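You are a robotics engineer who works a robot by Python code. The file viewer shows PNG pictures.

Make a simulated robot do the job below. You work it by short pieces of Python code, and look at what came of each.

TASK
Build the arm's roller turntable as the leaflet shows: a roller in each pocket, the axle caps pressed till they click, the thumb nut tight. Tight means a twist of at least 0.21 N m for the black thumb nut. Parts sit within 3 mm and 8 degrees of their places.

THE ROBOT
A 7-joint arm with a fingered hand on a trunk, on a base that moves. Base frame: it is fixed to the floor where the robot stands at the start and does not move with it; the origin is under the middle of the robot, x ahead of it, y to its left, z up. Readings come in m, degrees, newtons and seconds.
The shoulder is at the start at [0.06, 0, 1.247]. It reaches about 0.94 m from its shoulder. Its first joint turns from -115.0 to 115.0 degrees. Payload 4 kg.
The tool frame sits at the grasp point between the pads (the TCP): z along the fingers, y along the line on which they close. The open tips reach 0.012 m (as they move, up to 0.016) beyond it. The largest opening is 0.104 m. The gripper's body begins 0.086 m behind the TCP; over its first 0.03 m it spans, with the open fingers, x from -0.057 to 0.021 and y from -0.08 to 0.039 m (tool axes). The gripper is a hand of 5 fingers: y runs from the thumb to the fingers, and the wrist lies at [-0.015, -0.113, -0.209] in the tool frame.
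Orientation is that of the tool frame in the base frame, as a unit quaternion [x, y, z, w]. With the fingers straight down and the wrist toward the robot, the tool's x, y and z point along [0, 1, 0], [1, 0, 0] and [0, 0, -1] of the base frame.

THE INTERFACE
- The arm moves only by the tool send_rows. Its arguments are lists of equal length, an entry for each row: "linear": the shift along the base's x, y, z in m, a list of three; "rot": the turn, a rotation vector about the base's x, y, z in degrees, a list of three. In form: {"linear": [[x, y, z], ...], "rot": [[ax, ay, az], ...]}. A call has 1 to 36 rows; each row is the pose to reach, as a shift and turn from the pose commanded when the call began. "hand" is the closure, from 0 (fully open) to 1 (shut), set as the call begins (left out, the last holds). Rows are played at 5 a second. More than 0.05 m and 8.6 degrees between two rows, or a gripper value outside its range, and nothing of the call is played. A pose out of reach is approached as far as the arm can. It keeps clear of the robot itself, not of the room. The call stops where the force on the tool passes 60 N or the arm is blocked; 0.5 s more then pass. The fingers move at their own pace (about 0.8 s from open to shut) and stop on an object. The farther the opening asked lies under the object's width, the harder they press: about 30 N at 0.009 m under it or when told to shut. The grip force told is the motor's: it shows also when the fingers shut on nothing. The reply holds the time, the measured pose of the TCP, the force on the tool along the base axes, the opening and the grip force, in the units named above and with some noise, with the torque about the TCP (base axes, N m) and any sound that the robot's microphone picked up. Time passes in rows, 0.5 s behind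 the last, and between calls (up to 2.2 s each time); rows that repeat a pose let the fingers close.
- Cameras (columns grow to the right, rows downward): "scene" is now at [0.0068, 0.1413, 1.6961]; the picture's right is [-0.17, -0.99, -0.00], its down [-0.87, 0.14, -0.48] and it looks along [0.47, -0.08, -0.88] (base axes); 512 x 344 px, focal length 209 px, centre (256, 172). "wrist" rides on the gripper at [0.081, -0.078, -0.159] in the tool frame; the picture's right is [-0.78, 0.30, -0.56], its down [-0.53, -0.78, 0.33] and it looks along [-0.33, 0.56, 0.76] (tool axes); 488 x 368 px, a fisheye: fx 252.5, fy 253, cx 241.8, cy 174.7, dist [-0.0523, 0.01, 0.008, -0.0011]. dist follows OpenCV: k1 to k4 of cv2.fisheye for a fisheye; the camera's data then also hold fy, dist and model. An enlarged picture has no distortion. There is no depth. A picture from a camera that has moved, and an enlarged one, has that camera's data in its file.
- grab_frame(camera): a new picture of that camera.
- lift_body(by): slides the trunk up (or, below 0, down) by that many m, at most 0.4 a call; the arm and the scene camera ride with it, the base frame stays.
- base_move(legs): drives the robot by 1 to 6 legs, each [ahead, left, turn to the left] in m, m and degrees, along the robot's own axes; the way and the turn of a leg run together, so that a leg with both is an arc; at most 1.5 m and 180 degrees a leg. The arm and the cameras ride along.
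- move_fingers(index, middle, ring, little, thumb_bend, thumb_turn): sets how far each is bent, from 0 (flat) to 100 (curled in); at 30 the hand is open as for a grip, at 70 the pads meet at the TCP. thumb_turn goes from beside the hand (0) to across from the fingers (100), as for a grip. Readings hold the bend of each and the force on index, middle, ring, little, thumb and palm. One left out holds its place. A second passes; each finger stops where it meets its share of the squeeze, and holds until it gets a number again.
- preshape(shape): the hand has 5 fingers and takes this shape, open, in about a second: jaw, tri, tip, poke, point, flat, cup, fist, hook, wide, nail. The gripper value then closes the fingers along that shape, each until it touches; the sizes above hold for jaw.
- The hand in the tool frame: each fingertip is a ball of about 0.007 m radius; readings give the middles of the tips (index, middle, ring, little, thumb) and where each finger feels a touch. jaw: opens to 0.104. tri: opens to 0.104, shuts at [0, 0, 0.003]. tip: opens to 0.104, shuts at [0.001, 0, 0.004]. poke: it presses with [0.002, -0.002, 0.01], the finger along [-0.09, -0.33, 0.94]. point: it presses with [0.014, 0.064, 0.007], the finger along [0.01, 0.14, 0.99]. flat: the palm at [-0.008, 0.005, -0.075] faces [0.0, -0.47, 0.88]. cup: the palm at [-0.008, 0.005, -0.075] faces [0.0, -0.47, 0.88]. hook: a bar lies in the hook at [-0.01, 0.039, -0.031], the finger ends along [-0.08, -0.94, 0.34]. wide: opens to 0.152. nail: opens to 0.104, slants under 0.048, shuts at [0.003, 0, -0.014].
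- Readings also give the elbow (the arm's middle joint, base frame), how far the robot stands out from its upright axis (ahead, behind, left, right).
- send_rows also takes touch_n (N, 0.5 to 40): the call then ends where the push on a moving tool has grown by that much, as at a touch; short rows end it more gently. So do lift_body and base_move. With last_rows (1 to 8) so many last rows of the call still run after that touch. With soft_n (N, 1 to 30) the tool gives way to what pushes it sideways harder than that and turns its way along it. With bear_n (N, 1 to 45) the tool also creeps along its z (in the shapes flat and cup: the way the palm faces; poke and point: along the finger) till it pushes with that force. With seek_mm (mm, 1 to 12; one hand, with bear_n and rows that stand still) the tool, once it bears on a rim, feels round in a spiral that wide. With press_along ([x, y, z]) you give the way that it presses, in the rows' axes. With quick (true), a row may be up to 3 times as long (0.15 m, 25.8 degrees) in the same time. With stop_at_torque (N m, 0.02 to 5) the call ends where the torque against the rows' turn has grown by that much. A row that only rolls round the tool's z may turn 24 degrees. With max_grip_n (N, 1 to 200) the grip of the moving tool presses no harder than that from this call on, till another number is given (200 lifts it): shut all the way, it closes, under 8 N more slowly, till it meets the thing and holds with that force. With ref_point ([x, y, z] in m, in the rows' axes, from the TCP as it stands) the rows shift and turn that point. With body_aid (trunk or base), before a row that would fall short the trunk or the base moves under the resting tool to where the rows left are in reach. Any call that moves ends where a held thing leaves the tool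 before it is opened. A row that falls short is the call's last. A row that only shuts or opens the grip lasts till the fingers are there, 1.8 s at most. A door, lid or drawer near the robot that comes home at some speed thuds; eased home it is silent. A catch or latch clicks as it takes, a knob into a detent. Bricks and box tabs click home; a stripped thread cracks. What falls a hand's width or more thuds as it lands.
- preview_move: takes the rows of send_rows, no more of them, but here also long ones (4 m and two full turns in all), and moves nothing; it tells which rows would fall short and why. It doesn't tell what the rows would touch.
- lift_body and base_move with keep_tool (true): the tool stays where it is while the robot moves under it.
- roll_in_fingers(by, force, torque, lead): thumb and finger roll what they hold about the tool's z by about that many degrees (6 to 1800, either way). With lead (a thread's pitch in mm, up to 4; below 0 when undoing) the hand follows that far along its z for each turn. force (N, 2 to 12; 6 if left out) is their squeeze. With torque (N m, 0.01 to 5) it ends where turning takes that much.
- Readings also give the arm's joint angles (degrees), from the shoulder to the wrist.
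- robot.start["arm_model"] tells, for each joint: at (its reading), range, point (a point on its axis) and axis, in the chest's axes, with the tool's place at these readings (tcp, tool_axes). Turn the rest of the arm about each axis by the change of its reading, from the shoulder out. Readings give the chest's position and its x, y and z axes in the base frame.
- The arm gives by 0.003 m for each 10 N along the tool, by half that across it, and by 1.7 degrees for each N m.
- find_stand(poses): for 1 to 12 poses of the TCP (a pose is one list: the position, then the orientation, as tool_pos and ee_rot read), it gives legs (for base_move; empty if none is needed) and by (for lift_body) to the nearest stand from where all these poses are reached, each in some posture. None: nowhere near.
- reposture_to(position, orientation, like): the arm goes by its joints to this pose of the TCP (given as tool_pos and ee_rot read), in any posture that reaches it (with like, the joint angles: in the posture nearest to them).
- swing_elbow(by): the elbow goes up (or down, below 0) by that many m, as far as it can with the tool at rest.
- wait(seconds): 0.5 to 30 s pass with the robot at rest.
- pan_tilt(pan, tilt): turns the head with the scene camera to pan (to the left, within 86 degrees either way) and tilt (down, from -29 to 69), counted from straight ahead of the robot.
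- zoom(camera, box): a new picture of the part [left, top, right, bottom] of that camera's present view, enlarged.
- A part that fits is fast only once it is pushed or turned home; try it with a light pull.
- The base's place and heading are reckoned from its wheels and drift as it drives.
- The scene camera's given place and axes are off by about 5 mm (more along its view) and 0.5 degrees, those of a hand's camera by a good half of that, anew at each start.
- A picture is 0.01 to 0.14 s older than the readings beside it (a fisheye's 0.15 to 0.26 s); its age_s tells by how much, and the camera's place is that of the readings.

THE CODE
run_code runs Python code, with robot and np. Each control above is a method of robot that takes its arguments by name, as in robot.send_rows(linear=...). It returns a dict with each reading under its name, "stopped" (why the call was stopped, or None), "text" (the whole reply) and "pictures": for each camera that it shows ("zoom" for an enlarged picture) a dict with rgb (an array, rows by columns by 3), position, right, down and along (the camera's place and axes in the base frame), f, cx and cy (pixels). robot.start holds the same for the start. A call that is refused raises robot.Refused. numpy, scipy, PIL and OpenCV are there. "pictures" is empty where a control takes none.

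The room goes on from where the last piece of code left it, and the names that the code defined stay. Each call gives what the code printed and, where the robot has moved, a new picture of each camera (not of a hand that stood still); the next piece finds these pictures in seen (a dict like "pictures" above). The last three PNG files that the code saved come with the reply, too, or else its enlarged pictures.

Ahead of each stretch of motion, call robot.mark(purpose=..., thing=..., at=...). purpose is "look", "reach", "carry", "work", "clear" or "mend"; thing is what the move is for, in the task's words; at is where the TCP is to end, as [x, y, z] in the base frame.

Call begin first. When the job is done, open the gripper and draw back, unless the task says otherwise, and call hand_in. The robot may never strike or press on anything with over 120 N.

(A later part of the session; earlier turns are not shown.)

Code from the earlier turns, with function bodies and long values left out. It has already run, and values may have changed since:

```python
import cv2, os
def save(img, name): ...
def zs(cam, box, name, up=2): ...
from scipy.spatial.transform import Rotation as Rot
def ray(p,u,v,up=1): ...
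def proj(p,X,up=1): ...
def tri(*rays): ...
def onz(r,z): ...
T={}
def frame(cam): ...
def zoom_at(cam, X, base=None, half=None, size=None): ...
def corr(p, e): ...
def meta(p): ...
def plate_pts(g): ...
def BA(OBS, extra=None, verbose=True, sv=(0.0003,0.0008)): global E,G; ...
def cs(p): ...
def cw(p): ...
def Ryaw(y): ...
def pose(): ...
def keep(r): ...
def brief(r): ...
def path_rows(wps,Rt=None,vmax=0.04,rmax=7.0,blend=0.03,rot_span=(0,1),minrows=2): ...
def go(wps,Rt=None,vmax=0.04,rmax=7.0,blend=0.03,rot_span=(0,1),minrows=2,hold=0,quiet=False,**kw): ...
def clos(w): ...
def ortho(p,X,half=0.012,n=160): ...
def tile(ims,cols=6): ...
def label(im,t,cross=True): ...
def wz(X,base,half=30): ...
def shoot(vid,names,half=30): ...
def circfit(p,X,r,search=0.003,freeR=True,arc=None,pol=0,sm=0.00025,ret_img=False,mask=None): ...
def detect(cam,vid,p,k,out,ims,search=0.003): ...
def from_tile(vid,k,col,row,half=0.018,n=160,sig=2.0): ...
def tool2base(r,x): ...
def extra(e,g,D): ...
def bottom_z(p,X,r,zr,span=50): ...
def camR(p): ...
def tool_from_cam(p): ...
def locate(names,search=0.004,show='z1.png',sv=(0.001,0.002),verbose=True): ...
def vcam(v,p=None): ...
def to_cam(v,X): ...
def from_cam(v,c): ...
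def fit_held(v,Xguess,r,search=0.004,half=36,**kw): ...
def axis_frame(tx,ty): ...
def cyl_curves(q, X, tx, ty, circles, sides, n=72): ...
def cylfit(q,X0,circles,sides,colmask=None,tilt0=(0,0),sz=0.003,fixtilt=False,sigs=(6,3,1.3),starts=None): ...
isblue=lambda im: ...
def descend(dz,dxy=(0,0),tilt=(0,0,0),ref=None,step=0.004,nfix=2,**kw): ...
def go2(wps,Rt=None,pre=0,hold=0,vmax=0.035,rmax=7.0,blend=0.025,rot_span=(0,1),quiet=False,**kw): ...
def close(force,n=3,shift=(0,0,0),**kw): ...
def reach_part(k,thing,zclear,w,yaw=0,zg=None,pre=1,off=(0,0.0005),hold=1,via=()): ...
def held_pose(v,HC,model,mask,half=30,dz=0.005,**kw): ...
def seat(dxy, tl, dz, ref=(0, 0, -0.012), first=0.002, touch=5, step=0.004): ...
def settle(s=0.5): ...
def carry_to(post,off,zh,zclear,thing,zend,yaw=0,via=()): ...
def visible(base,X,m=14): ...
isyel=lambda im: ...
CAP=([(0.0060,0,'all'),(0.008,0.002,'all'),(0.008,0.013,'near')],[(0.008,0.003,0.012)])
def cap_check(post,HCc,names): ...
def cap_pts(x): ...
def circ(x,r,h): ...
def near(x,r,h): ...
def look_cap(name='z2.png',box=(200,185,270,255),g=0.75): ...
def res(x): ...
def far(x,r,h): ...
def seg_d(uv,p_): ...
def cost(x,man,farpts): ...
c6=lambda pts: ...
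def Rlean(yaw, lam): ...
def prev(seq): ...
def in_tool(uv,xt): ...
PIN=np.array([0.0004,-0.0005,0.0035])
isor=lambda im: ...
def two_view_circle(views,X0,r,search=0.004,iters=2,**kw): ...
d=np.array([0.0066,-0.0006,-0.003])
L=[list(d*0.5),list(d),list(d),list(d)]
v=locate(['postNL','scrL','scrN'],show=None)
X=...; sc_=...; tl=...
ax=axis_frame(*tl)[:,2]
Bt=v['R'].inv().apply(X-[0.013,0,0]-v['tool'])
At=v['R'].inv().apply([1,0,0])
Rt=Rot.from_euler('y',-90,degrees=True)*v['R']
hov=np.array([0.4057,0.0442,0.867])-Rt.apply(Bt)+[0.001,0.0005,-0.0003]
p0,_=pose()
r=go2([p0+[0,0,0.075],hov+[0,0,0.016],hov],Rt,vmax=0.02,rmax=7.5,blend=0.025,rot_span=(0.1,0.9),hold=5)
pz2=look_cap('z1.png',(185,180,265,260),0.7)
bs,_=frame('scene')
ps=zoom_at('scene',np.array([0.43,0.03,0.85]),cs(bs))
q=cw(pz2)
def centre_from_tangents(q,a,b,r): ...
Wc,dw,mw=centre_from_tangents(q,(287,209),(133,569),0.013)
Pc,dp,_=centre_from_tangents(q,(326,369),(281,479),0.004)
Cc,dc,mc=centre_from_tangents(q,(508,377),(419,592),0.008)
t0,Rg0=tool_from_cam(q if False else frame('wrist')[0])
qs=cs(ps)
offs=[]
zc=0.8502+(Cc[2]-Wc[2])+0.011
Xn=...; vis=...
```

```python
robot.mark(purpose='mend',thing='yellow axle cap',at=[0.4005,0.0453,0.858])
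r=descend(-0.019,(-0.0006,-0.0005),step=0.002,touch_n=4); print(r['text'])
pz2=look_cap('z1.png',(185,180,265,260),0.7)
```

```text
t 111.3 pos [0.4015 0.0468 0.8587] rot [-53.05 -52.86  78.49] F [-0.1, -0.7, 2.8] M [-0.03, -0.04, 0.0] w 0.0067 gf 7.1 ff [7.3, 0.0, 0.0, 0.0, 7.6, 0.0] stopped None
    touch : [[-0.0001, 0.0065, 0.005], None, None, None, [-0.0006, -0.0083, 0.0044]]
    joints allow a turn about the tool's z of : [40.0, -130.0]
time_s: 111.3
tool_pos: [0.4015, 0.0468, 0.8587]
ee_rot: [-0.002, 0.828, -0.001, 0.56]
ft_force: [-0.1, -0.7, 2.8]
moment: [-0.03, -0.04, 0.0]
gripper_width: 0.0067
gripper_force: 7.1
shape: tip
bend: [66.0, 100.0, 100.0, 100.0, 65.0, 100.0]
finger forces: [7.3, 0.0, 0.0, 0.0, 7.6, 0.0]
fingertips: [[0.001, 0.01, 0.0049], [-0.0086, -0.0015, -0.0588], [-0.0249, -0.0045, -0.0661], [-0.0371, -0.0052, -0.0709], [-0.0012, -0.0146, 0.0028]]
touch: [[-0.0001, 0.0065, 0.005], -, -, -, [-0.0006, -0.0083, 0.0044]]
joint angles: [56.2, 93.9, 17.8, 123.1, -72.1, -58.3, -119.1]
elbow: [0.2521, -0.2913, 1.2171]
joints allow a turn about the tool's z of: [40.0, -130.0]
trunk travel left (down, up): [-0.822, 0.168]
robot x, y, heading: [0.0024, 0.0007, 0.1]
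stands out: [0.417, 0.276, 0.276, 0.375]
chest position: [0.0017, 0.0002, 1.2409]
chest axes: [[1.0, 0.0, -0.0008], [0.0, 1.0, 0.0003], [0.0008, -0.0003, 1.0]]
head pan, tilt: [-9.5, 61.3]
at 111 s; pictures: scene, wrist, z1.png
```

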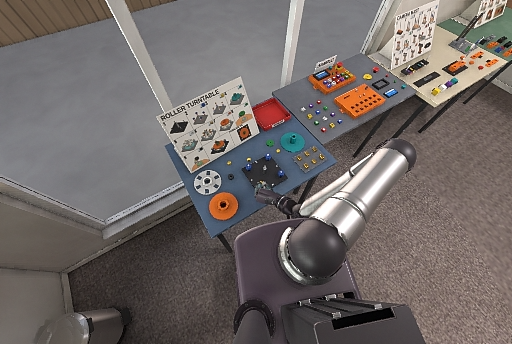

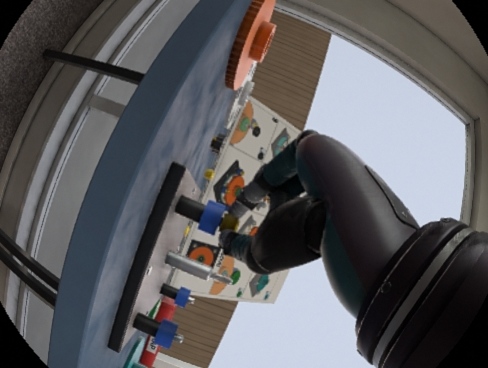

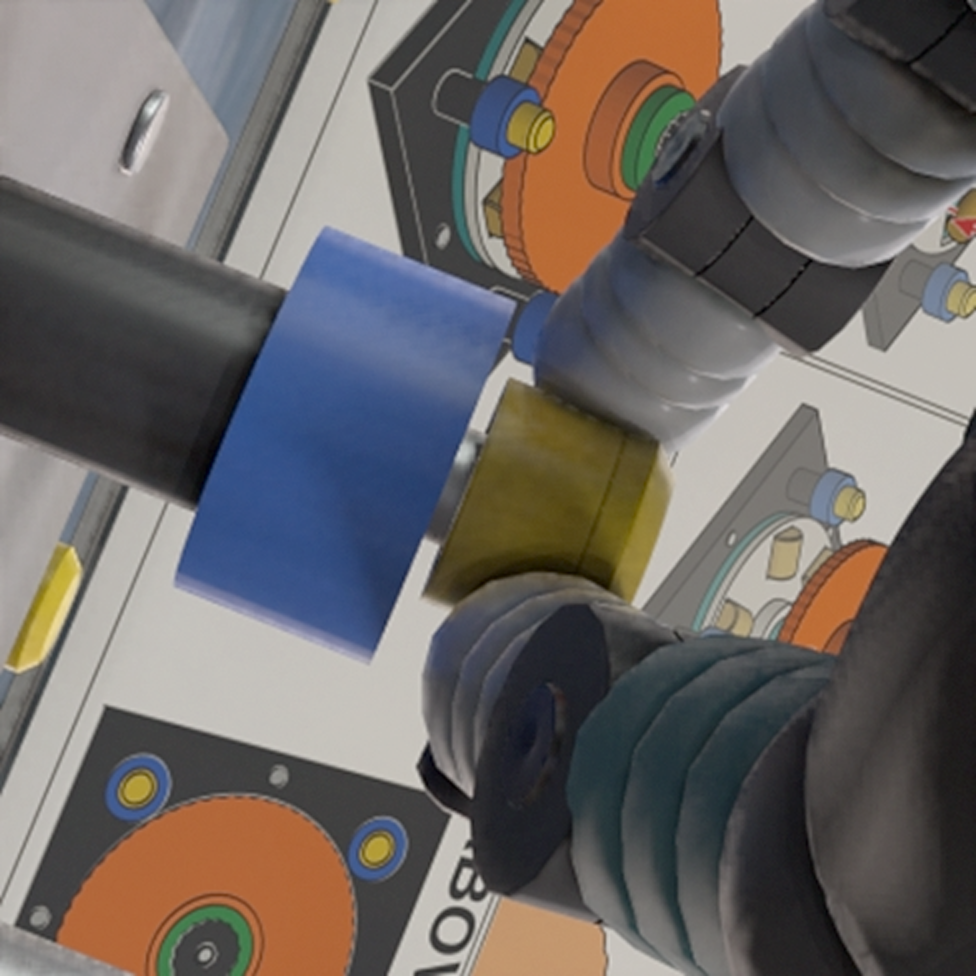

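```python
robot.mark(purpose='work',thing='yellow axle cap',at=[0.4015,0.0465,0.855])
r=keep(robot.send_rows(linear=[[0,0,0]]*7,rot=[[0,0,0]]*7,hand=1.0,max_grip_n=15,bear_n=11,press_along=[0,0,-1])); print(r['text'])
pz2=look_cap('z1.png',(185,180,265,260),0.7)
```

```text
time_s: 112.8
tool_pos: [0.4, 0.0466, 0.8549]
ee_rot: [-0.002, 0.828, -0.002, 0.561]
ft_force: [-2.5, -0.8, 8.8]
mean force: [-2.25, -0.22, 6.37]
moment: [0.01, -0.01, 0.0]
gripper_width: 0.0058
gripper_force: 15.7
shape: tip
bend: [67.0, 100.0, 100.0, 100.0, 66.0, 100.0]
finger forces: [15.0, 0.0, 0.1, 0.0, 14.8, 0.1]
fingertips: [[0.0009, 0.0082, 0.0045], [-0.0086, -0.0015, -0.0588], [-0.0249, -0.0045, -0.0661], [-0.0371, -0.0052, -0.0709], [-0.0024, -0.014, 0.0028]]
touch: [[0.0008, 0.0058, 0.0049], -, -, -, [-0.003, -0.0087, 0.0034]]
joint angles: [56.2, 94.4, 17.5, 122.6, -72.5, -58.6, -118.9]
elbow: [0.2529, -0.2904, 1.2152]
joints allow a turn about the tool's z of: [40.0, -130.0]
trunk travel left (down, up): [-0.822, 0.168]
robot x, y, heading: [0.0024, 0.0007, 0.1]
stands out: [0.416, 0.276, 0.276, 0.375]
chest position: [-0.001, 0.0003, 1.2418]
chest axes: [[1.0, 0.0, -0.0003], [0.0, 1.0, 0.0004], [0.0003, -0.0004, 1.0]]
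head pan, tilt: [-9.5, 61.3]
at 113 s; pictures: scene, wrist, z1.png
```

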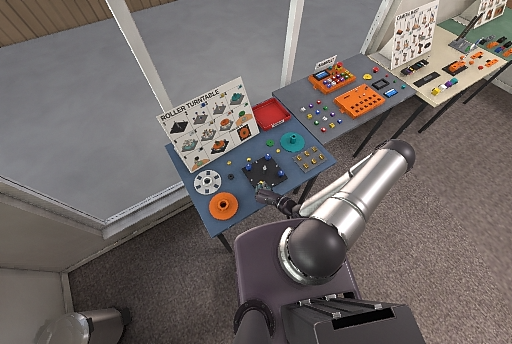

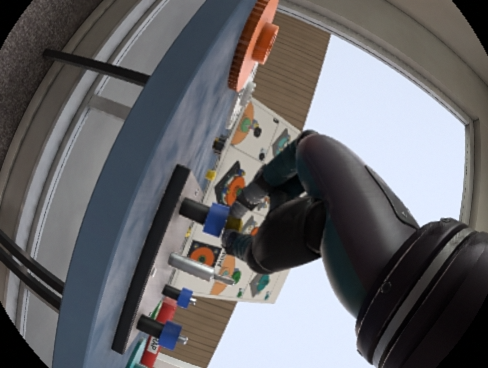

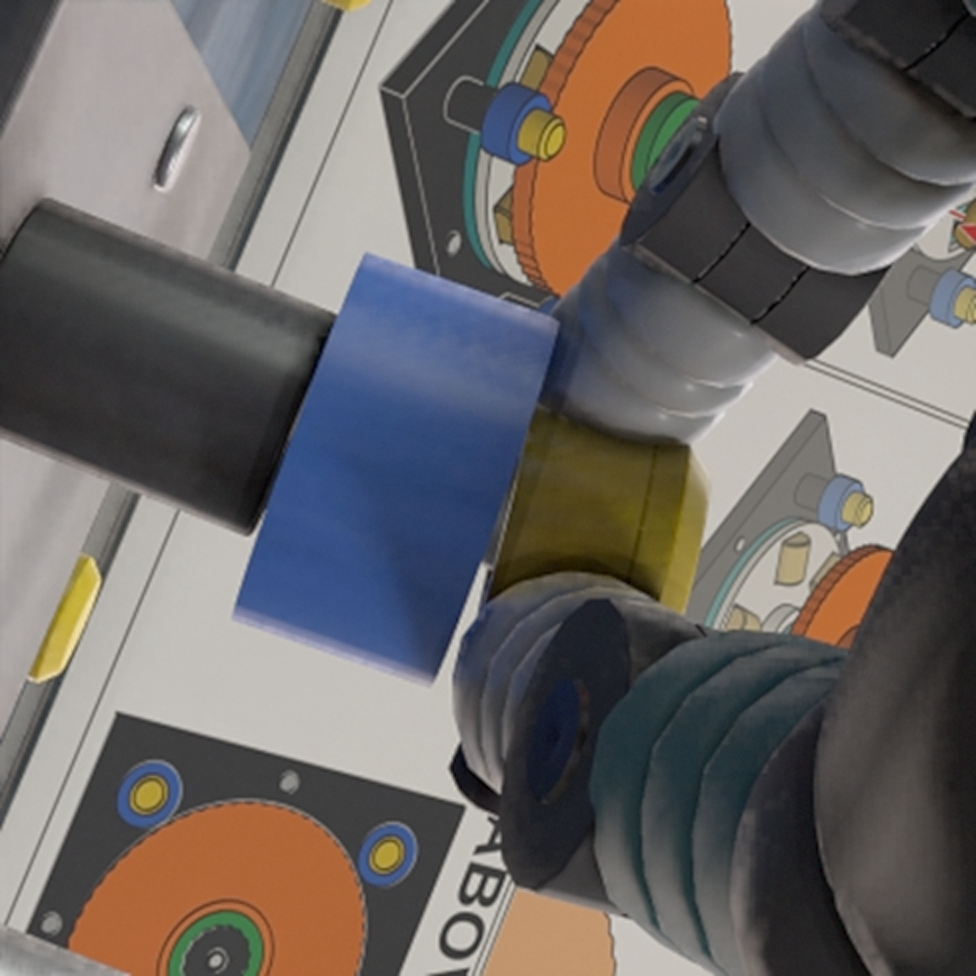

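```python
p0,_=pose()
Rg=Ryaw(90); ZP=0.8022+0.0083
tgt=np.r_[T['y1'][:2],ZP]-Rg.apply(PIN)+[0.0012,0.0008,-0.0003]; print(tgt)
robot.mark(purpose='clear',thing='yellow axle cap',at=[p0[0],p0[1],0.895])
r=keep(robot.send_rows(linear=[[0,0,0.001],[0.0005,0,0.003],[0.001,0,0.006]],rot=[[0,0,0]]*3,hand=clos(0.033))) if False else None
robot.mark(purpose='reach',thing='yellow axle cap',at=tgt.tolist())
r=go2([p0+[0.001,0,0.05],[0.47,0.11,0.91],[tgt[0],tgt[1],0.89],tgt+[0,0,0.004]],Rg,pre=2,hold=4,vmax=0.028,rot_span=(0.12,0.75),hand=clos(0.033)); print(r['text'])
v=locate(['scrL','scrF','postFL','scrN'],show=None)
pz2=look_cap('z1.png',(195,180,275,260),0.9)
X8,r8,vis=circfit(vcam(v,pz2),np.r_[T['y1'][:2],0.8133],0.008,search=0.003,sm=0.00015); print(X8,r8,'pinch',v['tool']+v['R'].apply(PIN))
bs,_=frame('scene')
ps=zoom_at('scene',np.array([0.45,0.05,0.85]),cs(bs)); save(cv2.resize(ps['rgb'],None,fx=2,fy=2,interpolation=cv2.INTER_CUBIC),'z2.png')
```

```text
[0.5663 0.1773 0.8137]
t 119.9 pos [0.5678 0.1781 0.8139] rot [-0.27  0.45 90.23] F [-0.5, -0.5, -0.3] M [0.0, 0.02, 0.0] w 0.0343 gf 0.0 ff [0.1, 0.0, 0.0, 0.0, 0.0, 0.1] stopped None
    mean force : [0.31, 0.05, -0.57]
    joints allow a turn about the tool's z of : [360.0, -110.0]
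    heard : snap
time_s: 119.9
tool_pos: [0.5678, 0.1781, 0.8139]
ee_rot: [-0.002, 1.0, -0.004, -0.001]
ft_force: [-0.5, -0.5, -0.3]
mean force: [0.31, 0.05, -0.57]
moment: [0.0, 0.02, 0.0]
gripper_width: 0.0343
gripper_force: 0.0
shape: tip
bend: [57.0, 93.0, 95.0, 96.0, 57.0, 100.0]
finger forces: [0.1, 0.0, 0.0, 0.0, 0.0, 0.1]
fingertips: [[0.0002, 0.0241, 0.0036], [-0.0084, -0.0035, -0.0469], [-0.0246, -0.0071, -0.055], [-0.0366, -0.0082, -0.0619], [-0.0004, -0.0249, 0.0032]]
joint angles: [20.6, 88.7, 47.4, 71.8, -22.0, 33.9, -84.7]
elbow: [0.3878, -0.1245, 1.2483]
joints allow a turn about the tool's z of: [360.0, -110.0]
trunk travel left (down, up): [-0.821, 0.169]
robot x, y, heading: [0.0024, 0.0007, 0.1]
stands out: [0.633, 0.276, 0.276, 0.276]
chest position: [0.0024, 0.0011, 1.2398]
chest axes: [[1.0, 0.0, -0.0021], [0.0, 1.0, -0.0005], [0.0021, 0.0005, 1.0]]
head pan, tilt: [-9.5, 61.3]
heard: snap
view 38 {'scrL': 0.1, 'postFL': 0.2}
  reply [0.5678, 0.1781, 0.8139] cam-given [0.5667 0.1771 0.8142] [-0.29  0.28 90.28] pnp [0.5659 0.1773 0.8141] [-0.04  0.33 90.01]
[0.5651 0.1752 0.8133] 0.007901618824311424 pinch [0.5655 0.1767 0.8106]
at 120 s; pictures: scene, wrist, z1.png, z2.png
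```

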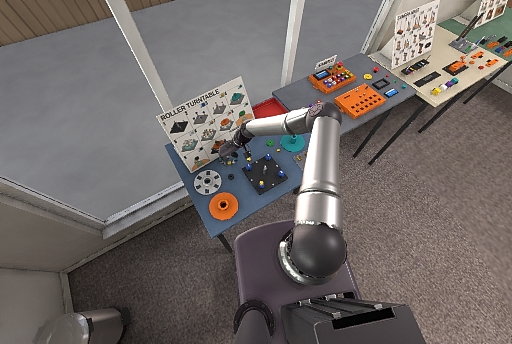

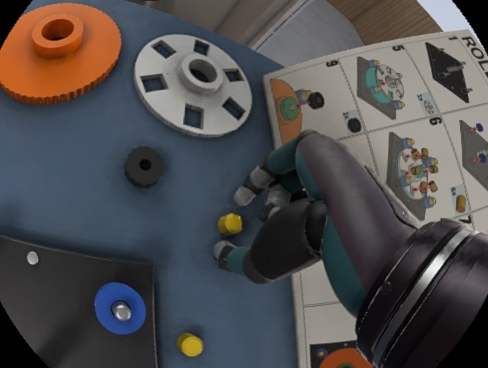

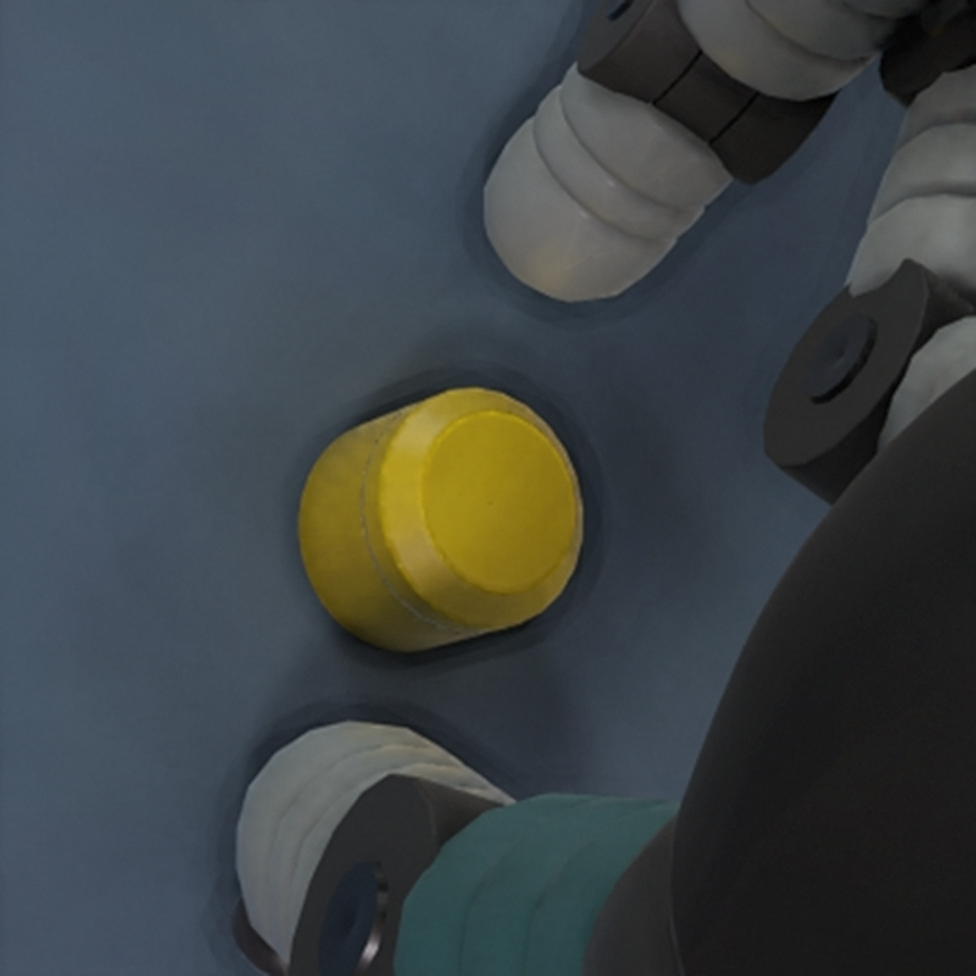

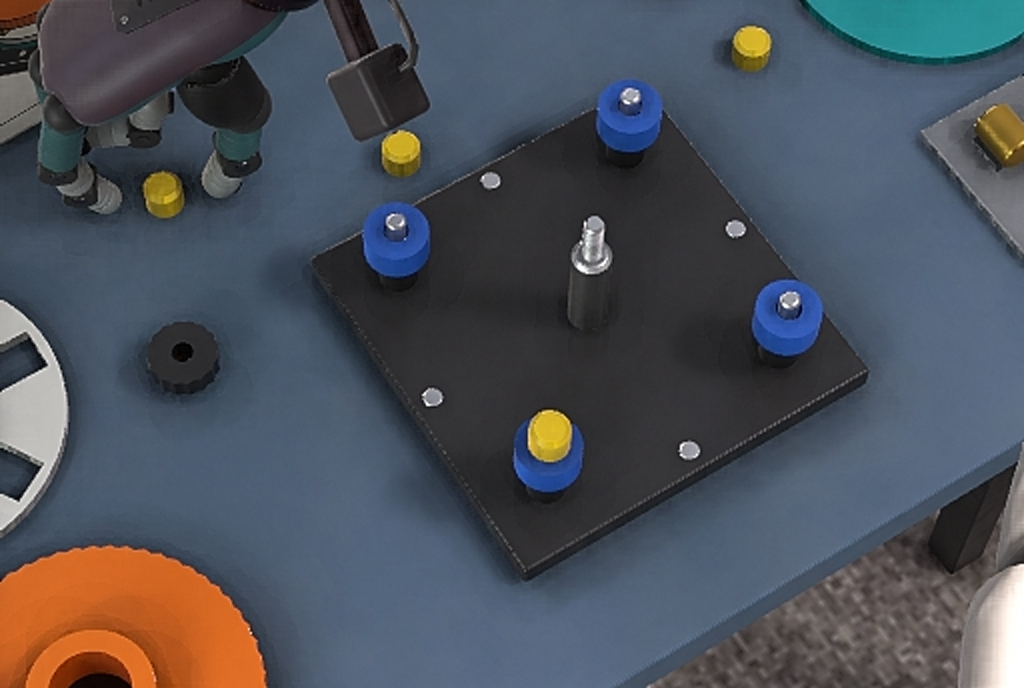

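```python
def grab_cap(k,names,shift=(0,0,0)):
    r=close(8,n=6,shift=shift)
    assert 0.004<r['gripper_width']<0.017, r['text']
    v=locate(names,show=None)
    X,tl,sc_,vis,_=held_pose(v,to_cam(v,np.r_[T[k][:2],0.8153]),CAP,isyel,sz=0.0005,half=24)
    HCc=to_cam(v,X); off=X-v['tool']; print('held',X,np.degrees(tl),sc_,off); save(vis[::2,::2],'z1.png')
    return HCc,off
HCc,off=grab_cap('y1',['scrL','scrF','postFL','scrN'])
r=carry_to('postFL',off,0.877,0.888,'yellow axle cap',0.862,yaw=90)
v,X,tl,bot,Xs=cap_check('postFL',HCc,['scrF','scrL','scrN','scrR','postFR','postNR'])
```

```text
t 122.5 pos [0.5678 0.1781 0.814 ] rot [-0.27  0.45 90.23] F [-0.9, 0.0, -0.7] M [-0.03, 0.0, -0.01] w 0.0124 gf 7.9 ff [6.8, 0.1, 0.0, 0.1, 6.8, 0.0] stopped None
    mean force : [0.03, -0.05, -0.01]
    touch : [[0.0011, 0.0078, 0.0043], None, None, None, [-0.0003, -0.0075, 0.0032]]
    joints allow a turn about the tool's z of : [360.0, -110.0]
view 39 {'scrL': 0.1, 'postFL': 0.2}
  reply [0.5678, 0.1781, 0.814] cam-given [0.5667 0.1771 0.8142] [-0.28  0.28 90.28] pnp [0.5659 0.1772 0.8142] [-0.03  0.34 90.01]
held [0.5654 0.1763 0.8149] [-2.4035  0.2601] -0.6551594468171774 [-0.0005 -0.001   0.0008]
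t 125.4 pos [0.5099 0.088  0.8788] rot [ 0.36  0.   89.77] F [0.1, 0.4, -0.6] M [-0.03, 0.0, -0.02] w 0.0123 gf 3.6 ff [2.5, 0.0, 0.0, 0.1, 2.6, 0.0] stopped None
    mean force : [-0.21, -0.05, 0.11]
    touch : [[0.0001, 0.0074, 0.0033], None, None, None, [0.0, -0.0079, 0.003]]
    joints allow a turn about the tool's z of : [360.0, -130.0]
view 40 {'scrF': 0.7, 'scrL': 0.3, 'scrN': 0.1, 'postFR': 0.3}
  reply [0.5099, 0.088, 0.8788] cam-given [0.5095 0.0882 0.8782] [ 0.24 -0.2  89.7 ] pnp [0.5073 0.0881 0.8791] [ 0.3  -0.11 89.75]
pred [0.5068 0.0871 0.8799] fit [0.507  0.0874 0.8791] [-1.321   0.1958] -0.6708012261021598 bottom [0.5069 0.0871 0.8661] post [0.5077 0.0862 0.8563]
wheel [0.5071 0.0862 0.85  ] 0.012854154262741687
at 125 s; pictures: scene, wrist, z1.png, z2.png, z3.png
```

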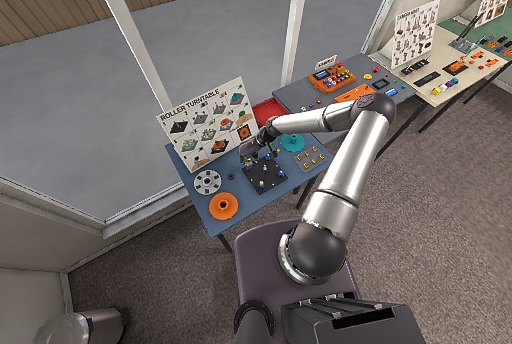

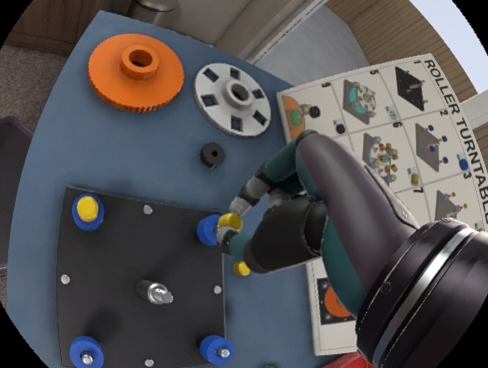

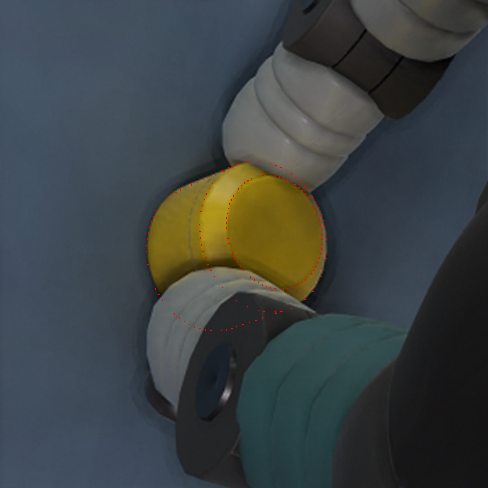

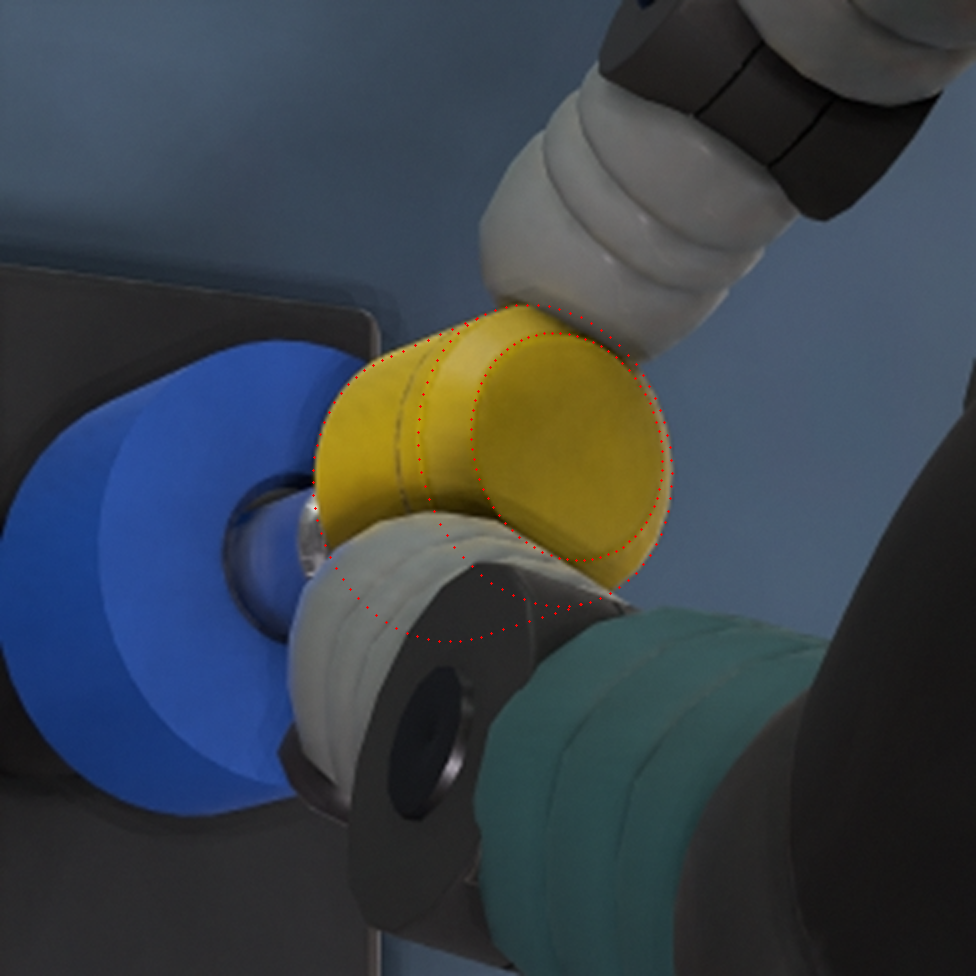

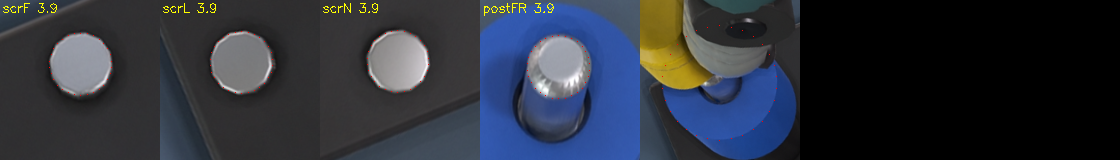

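```python
robot.mark(purpose='carry',thing='yellow axle cap',at=[0.5104,0.0872,0.862])
r=seat((0.0005,-0.0008),tl*0.5,-(bot[2]-0.8503)-0.0015,ref=bot-v['tool'],touch=4,step=0.0025,first=0.001); print(r['text'])
pz2=look_cap('z1.png',(195,190,265,260),0.9)
```

```text
t 127.9 pos [0.5095 0.0867 0.8623] rot [ 1.08 -0.72 89.65] F [-0.5, 1.0, 3.7] M [-0.02, 0.02, 0.01] w 0.0125 gf 7.1 ff [4.7, 0.0, 0.0, 0.1, 5.2, 0.0] stopped None
    touch : [[0.0005, 0.008, 0.0043], None, None, None, [-0.0002, -0.0084, 0.0036]]
    joints allow a turn about the tool's z of : [360.0, -130.0]
time_s: 127.9
tool_pos: [0.5095, 0.0867, 0.8623]
ee_rot: [0.003, 1.0, 0.01, -0.002]
ft_force: [-0.5, 1.0, 3.7]
moment: [-0.02, 0.02, 0.01]
gripper_width: 0.0125
gripper_force: 7.1
shape: tip
bend: [65.0, 98.0, 100.0, 100.0, 65.0, 100.0]
finger forces: [4.7, 0.0, 0.0, 0.1, 5.2, 0.0]
fingertips: [[0.0009, 0.013, 0.0032], [-0.0083, -0.0037, -0.0552], [-0.025, -0.0049, -0.0635], [-0.0363, -0.0074, -0.0678], [0.0005, -0.0135, 0.0032]]
touch: [[0.0005, 0.008, 0.0043], -, -, -, [-0.0002, -0.0084, 0.0036]]
joint angles: [38.1, 80.1, 48.2, 90.3, -22.1, 33.0, -89.4]
elbow: [0.3324, -0.2117, 1.3013]
joints allow a turn about the tool's z of: [360.0, -130.0]
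trunk travel left (down, up): [-0.821, 0.169]
robot x, y, heading: [0.0024, 0.0007, 0.1]
stands out: [0.572, 0.276, 0.276, 0.297]
chest position: [0.0015, 0.0007, 1.2406]
chest axes: [[1.0, 0.0, -0.0015], [0.0, 1.0, 0.0], [0.0015, 0.0, 1.0]]
head pan, tilt: [-9.5, 61.3]
at 128 s; pictures: scene, wrist, z1.png
```

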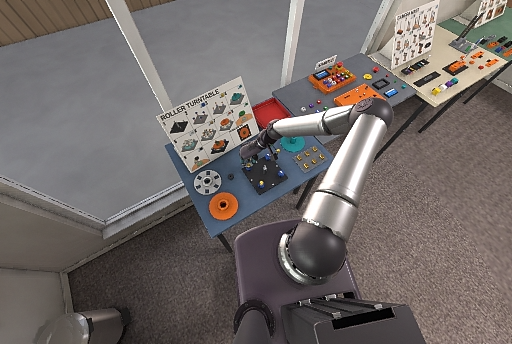

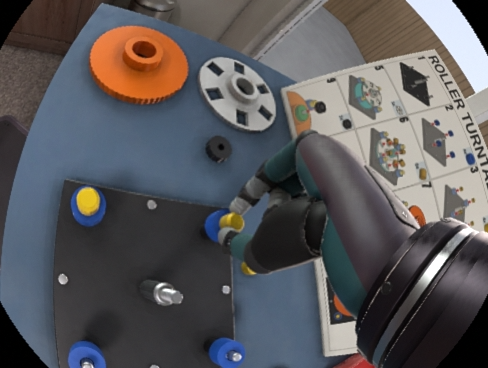

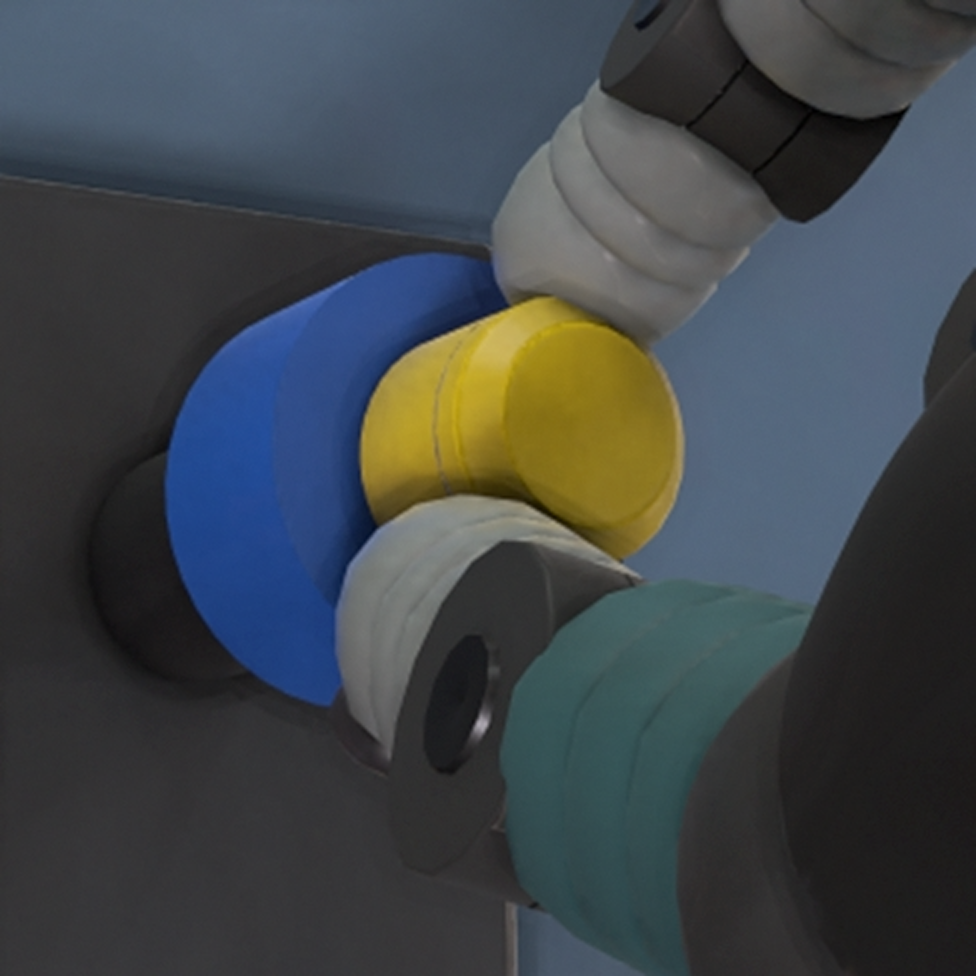

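```python
def reach_cap(k,zclear,via=(),yaw=90):
    p0,_=pose(); Rg=Ryaw(yaw)
    tgt=np.r_[T[k][:2],ZP]-Rg.apply(PIN)+[0.0014,0.001,-0.0002]
    robot.mark(purpose='reach',thing='yellow axle cap',at=tgt.tolist())
    r=go2([[p0[0],p0[1],zclear],*via,[tgt[0],tgt[1],zclear],tgt+[0,0,0.003]],Rg,pre=1,hold=3,vmax=0.028,blend=0.015,hand=clos(0.034))
    b,_=frame('wrist'); t,R=tool_from_cam(b); q=cw(b)
    p=zoom_at('wrist',T[k],q,half=28)
    X8,r8,vis=circfit(cw(p),np.r_[T[k][:2],0.8133],0.008,search=0.004,sm=0.00015)
    pin=t+R.apply(PIN); sh=np.r_[X8[:2]+R.apply([0,0.0008,0])[:2]-pin[:2],tgt[2]-r['tool_pos'][2]]
    print('cap',X8,r8,'pinch',pin,'shift',sh)
    assert np.abs(sh).max()<0.006 and abs(r8-0.008)<0.0004
    return sh
sh=reach_cap('y3',0.89)
HCc,off=grab_cap('y3',['scrL','scrF','postFR','scrN','scrR'],shift=sh)
r=carry_to('postFR',off+[-0.001,0,0],0.877,0.888,'yellow axle cap',0.862,yaw=90)
v,X,tl,bot,Xs=cap_check('postFR',HCc,['scrF','scrL','scrN','scrR','postNR'])
```

```text
t 131.4 pos [0.5716 0.0782 0.8149] rot [-0.09 -0.09 90.46] F [-0.1, -0.4, 0.1] M [-0.01, -0.01, 0.02] w 0.0351 gf 0.1 ff [0.0, 0.1, 0.0, 0.0, 0.0, 0.0] stopped None
    mean force : [0.27, -0.05, 0.06]
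    joints allow a turn about the tool's z of : [360.0, -110.0]
    heard : snap
cap [0.5682 0.0752 0.8133] 0.007851537573976587 pinch [0.5687 0.0772 0.8105] shift [-0.0005 -0.0012 -0.0011]
t 133.2 pos [0.5698 0.0755 0.8143] rot [-0.09 -0.09 90.46] F [0.2, -0.1, 0.2] M [-0.01, 0.01, 0.0] w 0.0119 gf 8.1 ff [7.3, 0.1, 0.0, 0.0, 7.1, 0.1] stopped None
    mean force : [-0.01, 0.08, 0.16]
    touch : [[0.0002, 0.0033, 0.0039], None, None, None, [-0.0012, -0.0113, 0.0033]]
    joints allow a turn about the tool's z of : [360.0, -110.0]
view 41 {'scrL': 0.2, 'scrF': 0.3, 'postFR': 0.1, 'scrR': 0.1}
  reply [0.5698, 0.0755, 0.8143] cam-given [0.5706 0.0761 0.813 ] [-0.06 -0.15 90.35] pnp [0.5682 0.0758 0.8148] [-0.04 -0.13 90.33]
held [0.57   0.0717 0.8153] [-2.2004 -0.1088] -0.659768435176524 [ 0.0017 -0.0041  0.0005]
t 135.7 pos [ 0.5486 -0.0107  0.8768] rot [-0.09 -0.09 89.77] F [-1.0, 0.1, -0.1] M [-0.01, 0.03, 0.02] w 0.0118 gf 7.7 ff [7.3, 0.0, 0.1, 0.1, 7.1, 0.1] stopped None
    mean force : [-0.13, -0.29, -0.21]
    touch : [[-0.0007, 0.0034, 0.0039], None, None, None, [-0.0009, -0.0108, 0.0026]]
    joints allow a turn about the tool's z of : [360.0, -110.0]
view 42 {'scrL': 0.3, 'scrN': 0.2, 'scrR': 0.3, 'postNR': 0.2}
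  reply [0.5486, -0.0107, 0.8768] cam-given [ 0.5499 -0.0102  0.8768] [-0.2  -0.17 89.83] pnp [ 0.5481 -0.0103  0.8769] [-0.16 -0.14 89.86]
pred [ 0.5498 -0.0144  0.8774] fit [ 0.5504 -0.0139  0.8764] [-1.8823  1.1209] -0.6756574315531009 bottom [ 0.5501 -0.0143  0.8634] post [ 0.55   -0.0157  0.8563]
wheel [ 0.5494 -0.0157  0.85  ] 0.01283221843478317
at 136 s; pictures: scene, wrist, z1.png, z2.png, z3.png
```

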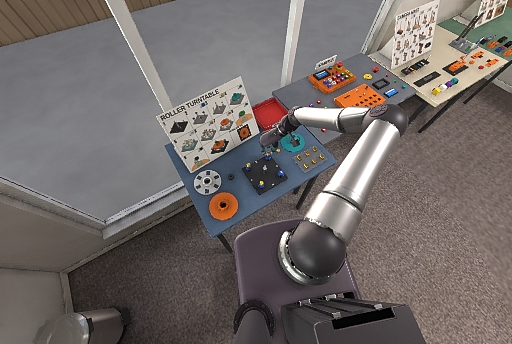

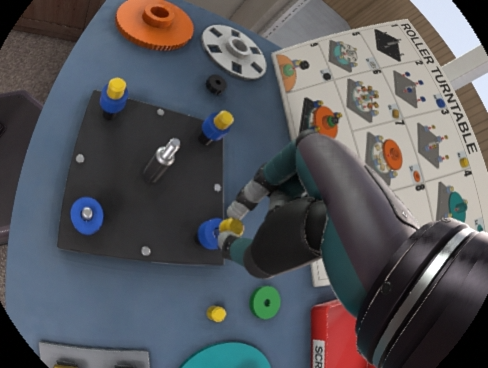

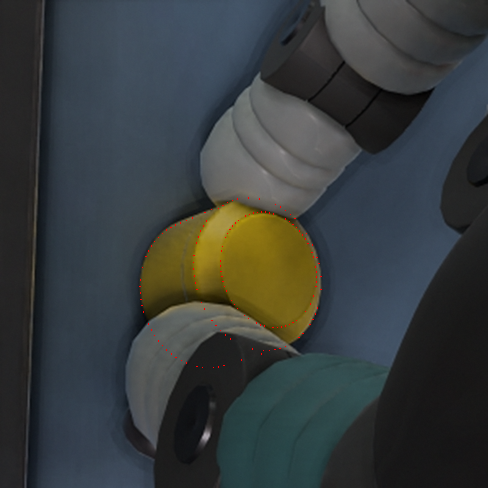

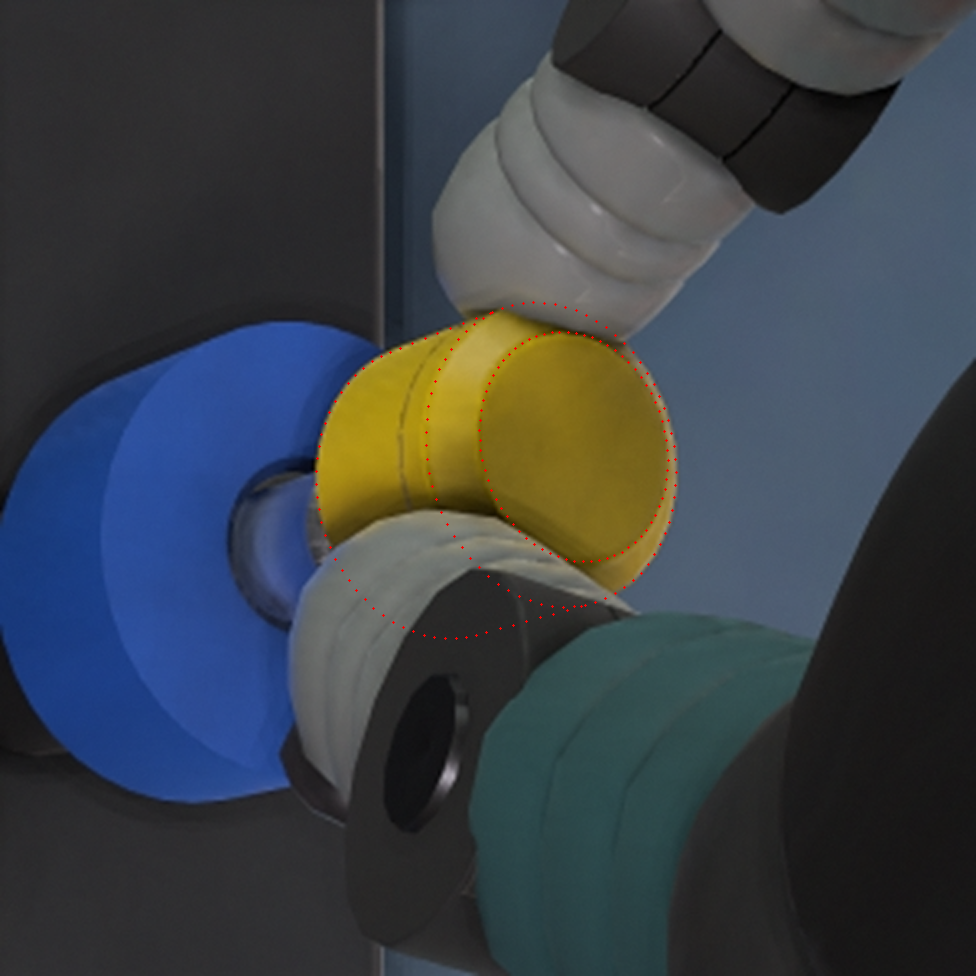

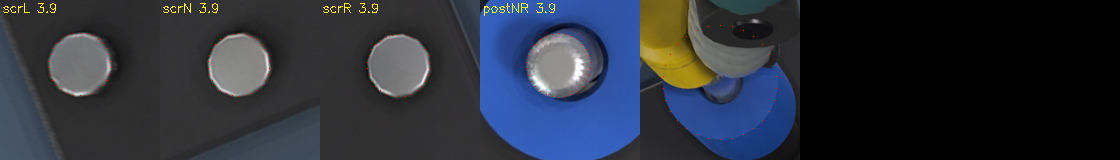

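```python
robot.mark(purpose='work',thing='yellow axle cap',at=[0.5483,-0.012,0.861])
r=seat((-0.0003,-0.0013),tl*0.5,-(bot[2]-0.8503)-0.003,ref=bot-v['tool'],touch=8,step=0.002,first=0.001); print(r['text'])
pz2=look_cap('z1.png',(195,190,265,260),0.9)
```

```text
t 138.1 pos [ 0.5497 -0.0128  0.862 ] rot [ 0.18 -1.08 89.77] F [-0.3, 0.0, 4.8] M [-0.02, 0.01, 0.0] w 0.0103 gf 7.7 ff [7.0, 0.0, 0.1, 0.1, 6.9, 0.1] stopped None
    touch : [[-0.0003, 0.0058, 0.0039], None, None, None, [-0.0011, -0.0103, 0.0034]]
    joints allow a turn about the tool's z of : [360.0, -110.0]
time_s: 138.1
tool_pos: [0.5497, -0.0128, 0.862]
ee_rot: [0.002, 1.0, 0.007, 0.005]
ft_force: [-0.3, 0.0, 4.8]
moment: [-0.02, 0.01, 0.0]
gripper_width: 0.0103
gripper_force: 7.7
shape: tip
bend: [67.0, 100.0, 100.0, 100.0, 63.0, 100.0]
finger forces: [7.0, 0.0, 0.1, 0.1, 6.9, 0.1]
fingertips: [[0.0015, 0.0088, 0.0041], [-0.0076, -0.0031, -0.06], [-0.0248, -0.0039, -0.0663], [-0.0364, -0.006, -0.0697], [0.0, -0.0159, 0.001]]
touch: [[-0.0003, 0.0058, 0.0039], -, -, -, [-0.0011, -0.0103, 0.0034]]
joint angles: [44.4, 82.7, 49.1, 78.1, -21.1, 46.4, -99.3]
elbow: [0.3075, -0.2423, 1.2853]
joints allow a turn about the tool's z of: [360.0, -110.0]
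trunk travel left (down, up): [-0.821, 0.169]
robot x, y, heading: [0.0024, 0.0007, 0.1]
stands out: [0.613, 0.276, 0.276, 0.324]
chest position: [0.0023, -0.0012, 1.2404]
chest axes: [[1.0, 0.0, -0.0016], [0.0, 1.0, 0.0003], [0.0016, -0.0003, 1.0]]
head pan, tilt: [-9.5, 61.3]
at 138 s; pictures: scene, wrist, z1.png
```

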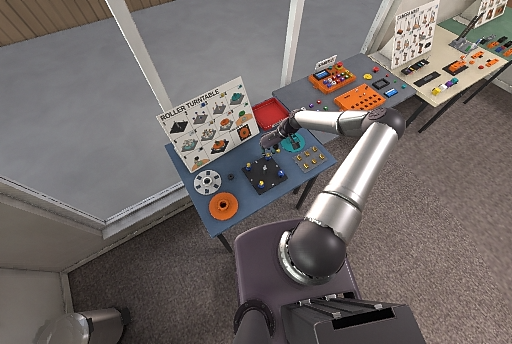

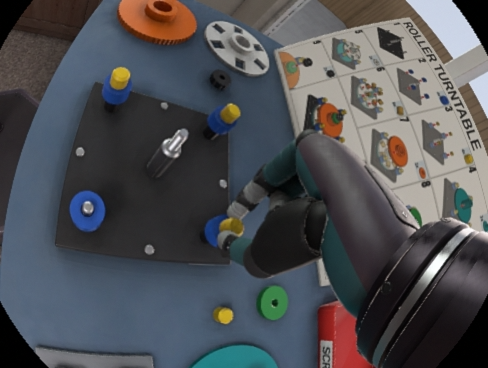

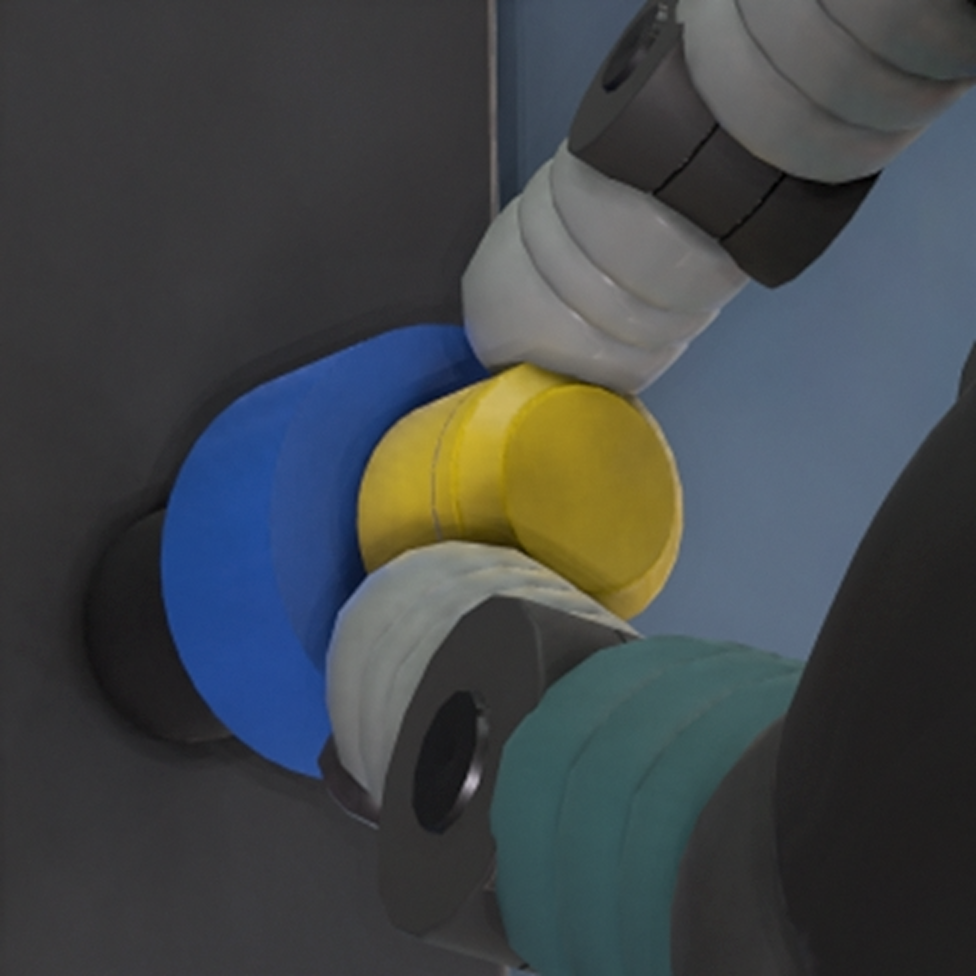

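```python
r=keep(robot.send_rows(linear=[[0,0,-0.001],[0,0,-0.002],[0,0,-0.002],[0,0,-0.002],[0,0,-0.002]],rot=[[0,0,0]]*5,hand=1.0,max_grip_n=13)); brief(r)
pz2=look_cap('z1.png',(195,190,265,260),0.9)
```

```text
t 139.1 pos [ 0.5504 -0.0124  0.8613] rot [ 0.18 -1.08 89.77] F [-1.2, -0.1, 6.5] M [-0.05, -0.02, 0.0] w 0.0094 gf 13.1 ff [12.2, 0.0, 0.1, 0.0, 12.7, 0.0] stopped None
    mean force : [-0.85, -0.29, 5.97]
    touch : [[0.0002, 0.0038, 0.0037], None, None, None, [-0.0013, -0.0112, 0.0029]]
    joints allow a turn about the tool's z of : [360.0, -110.0]
at 139 s; pictures: scene, wrist, z1.png
```

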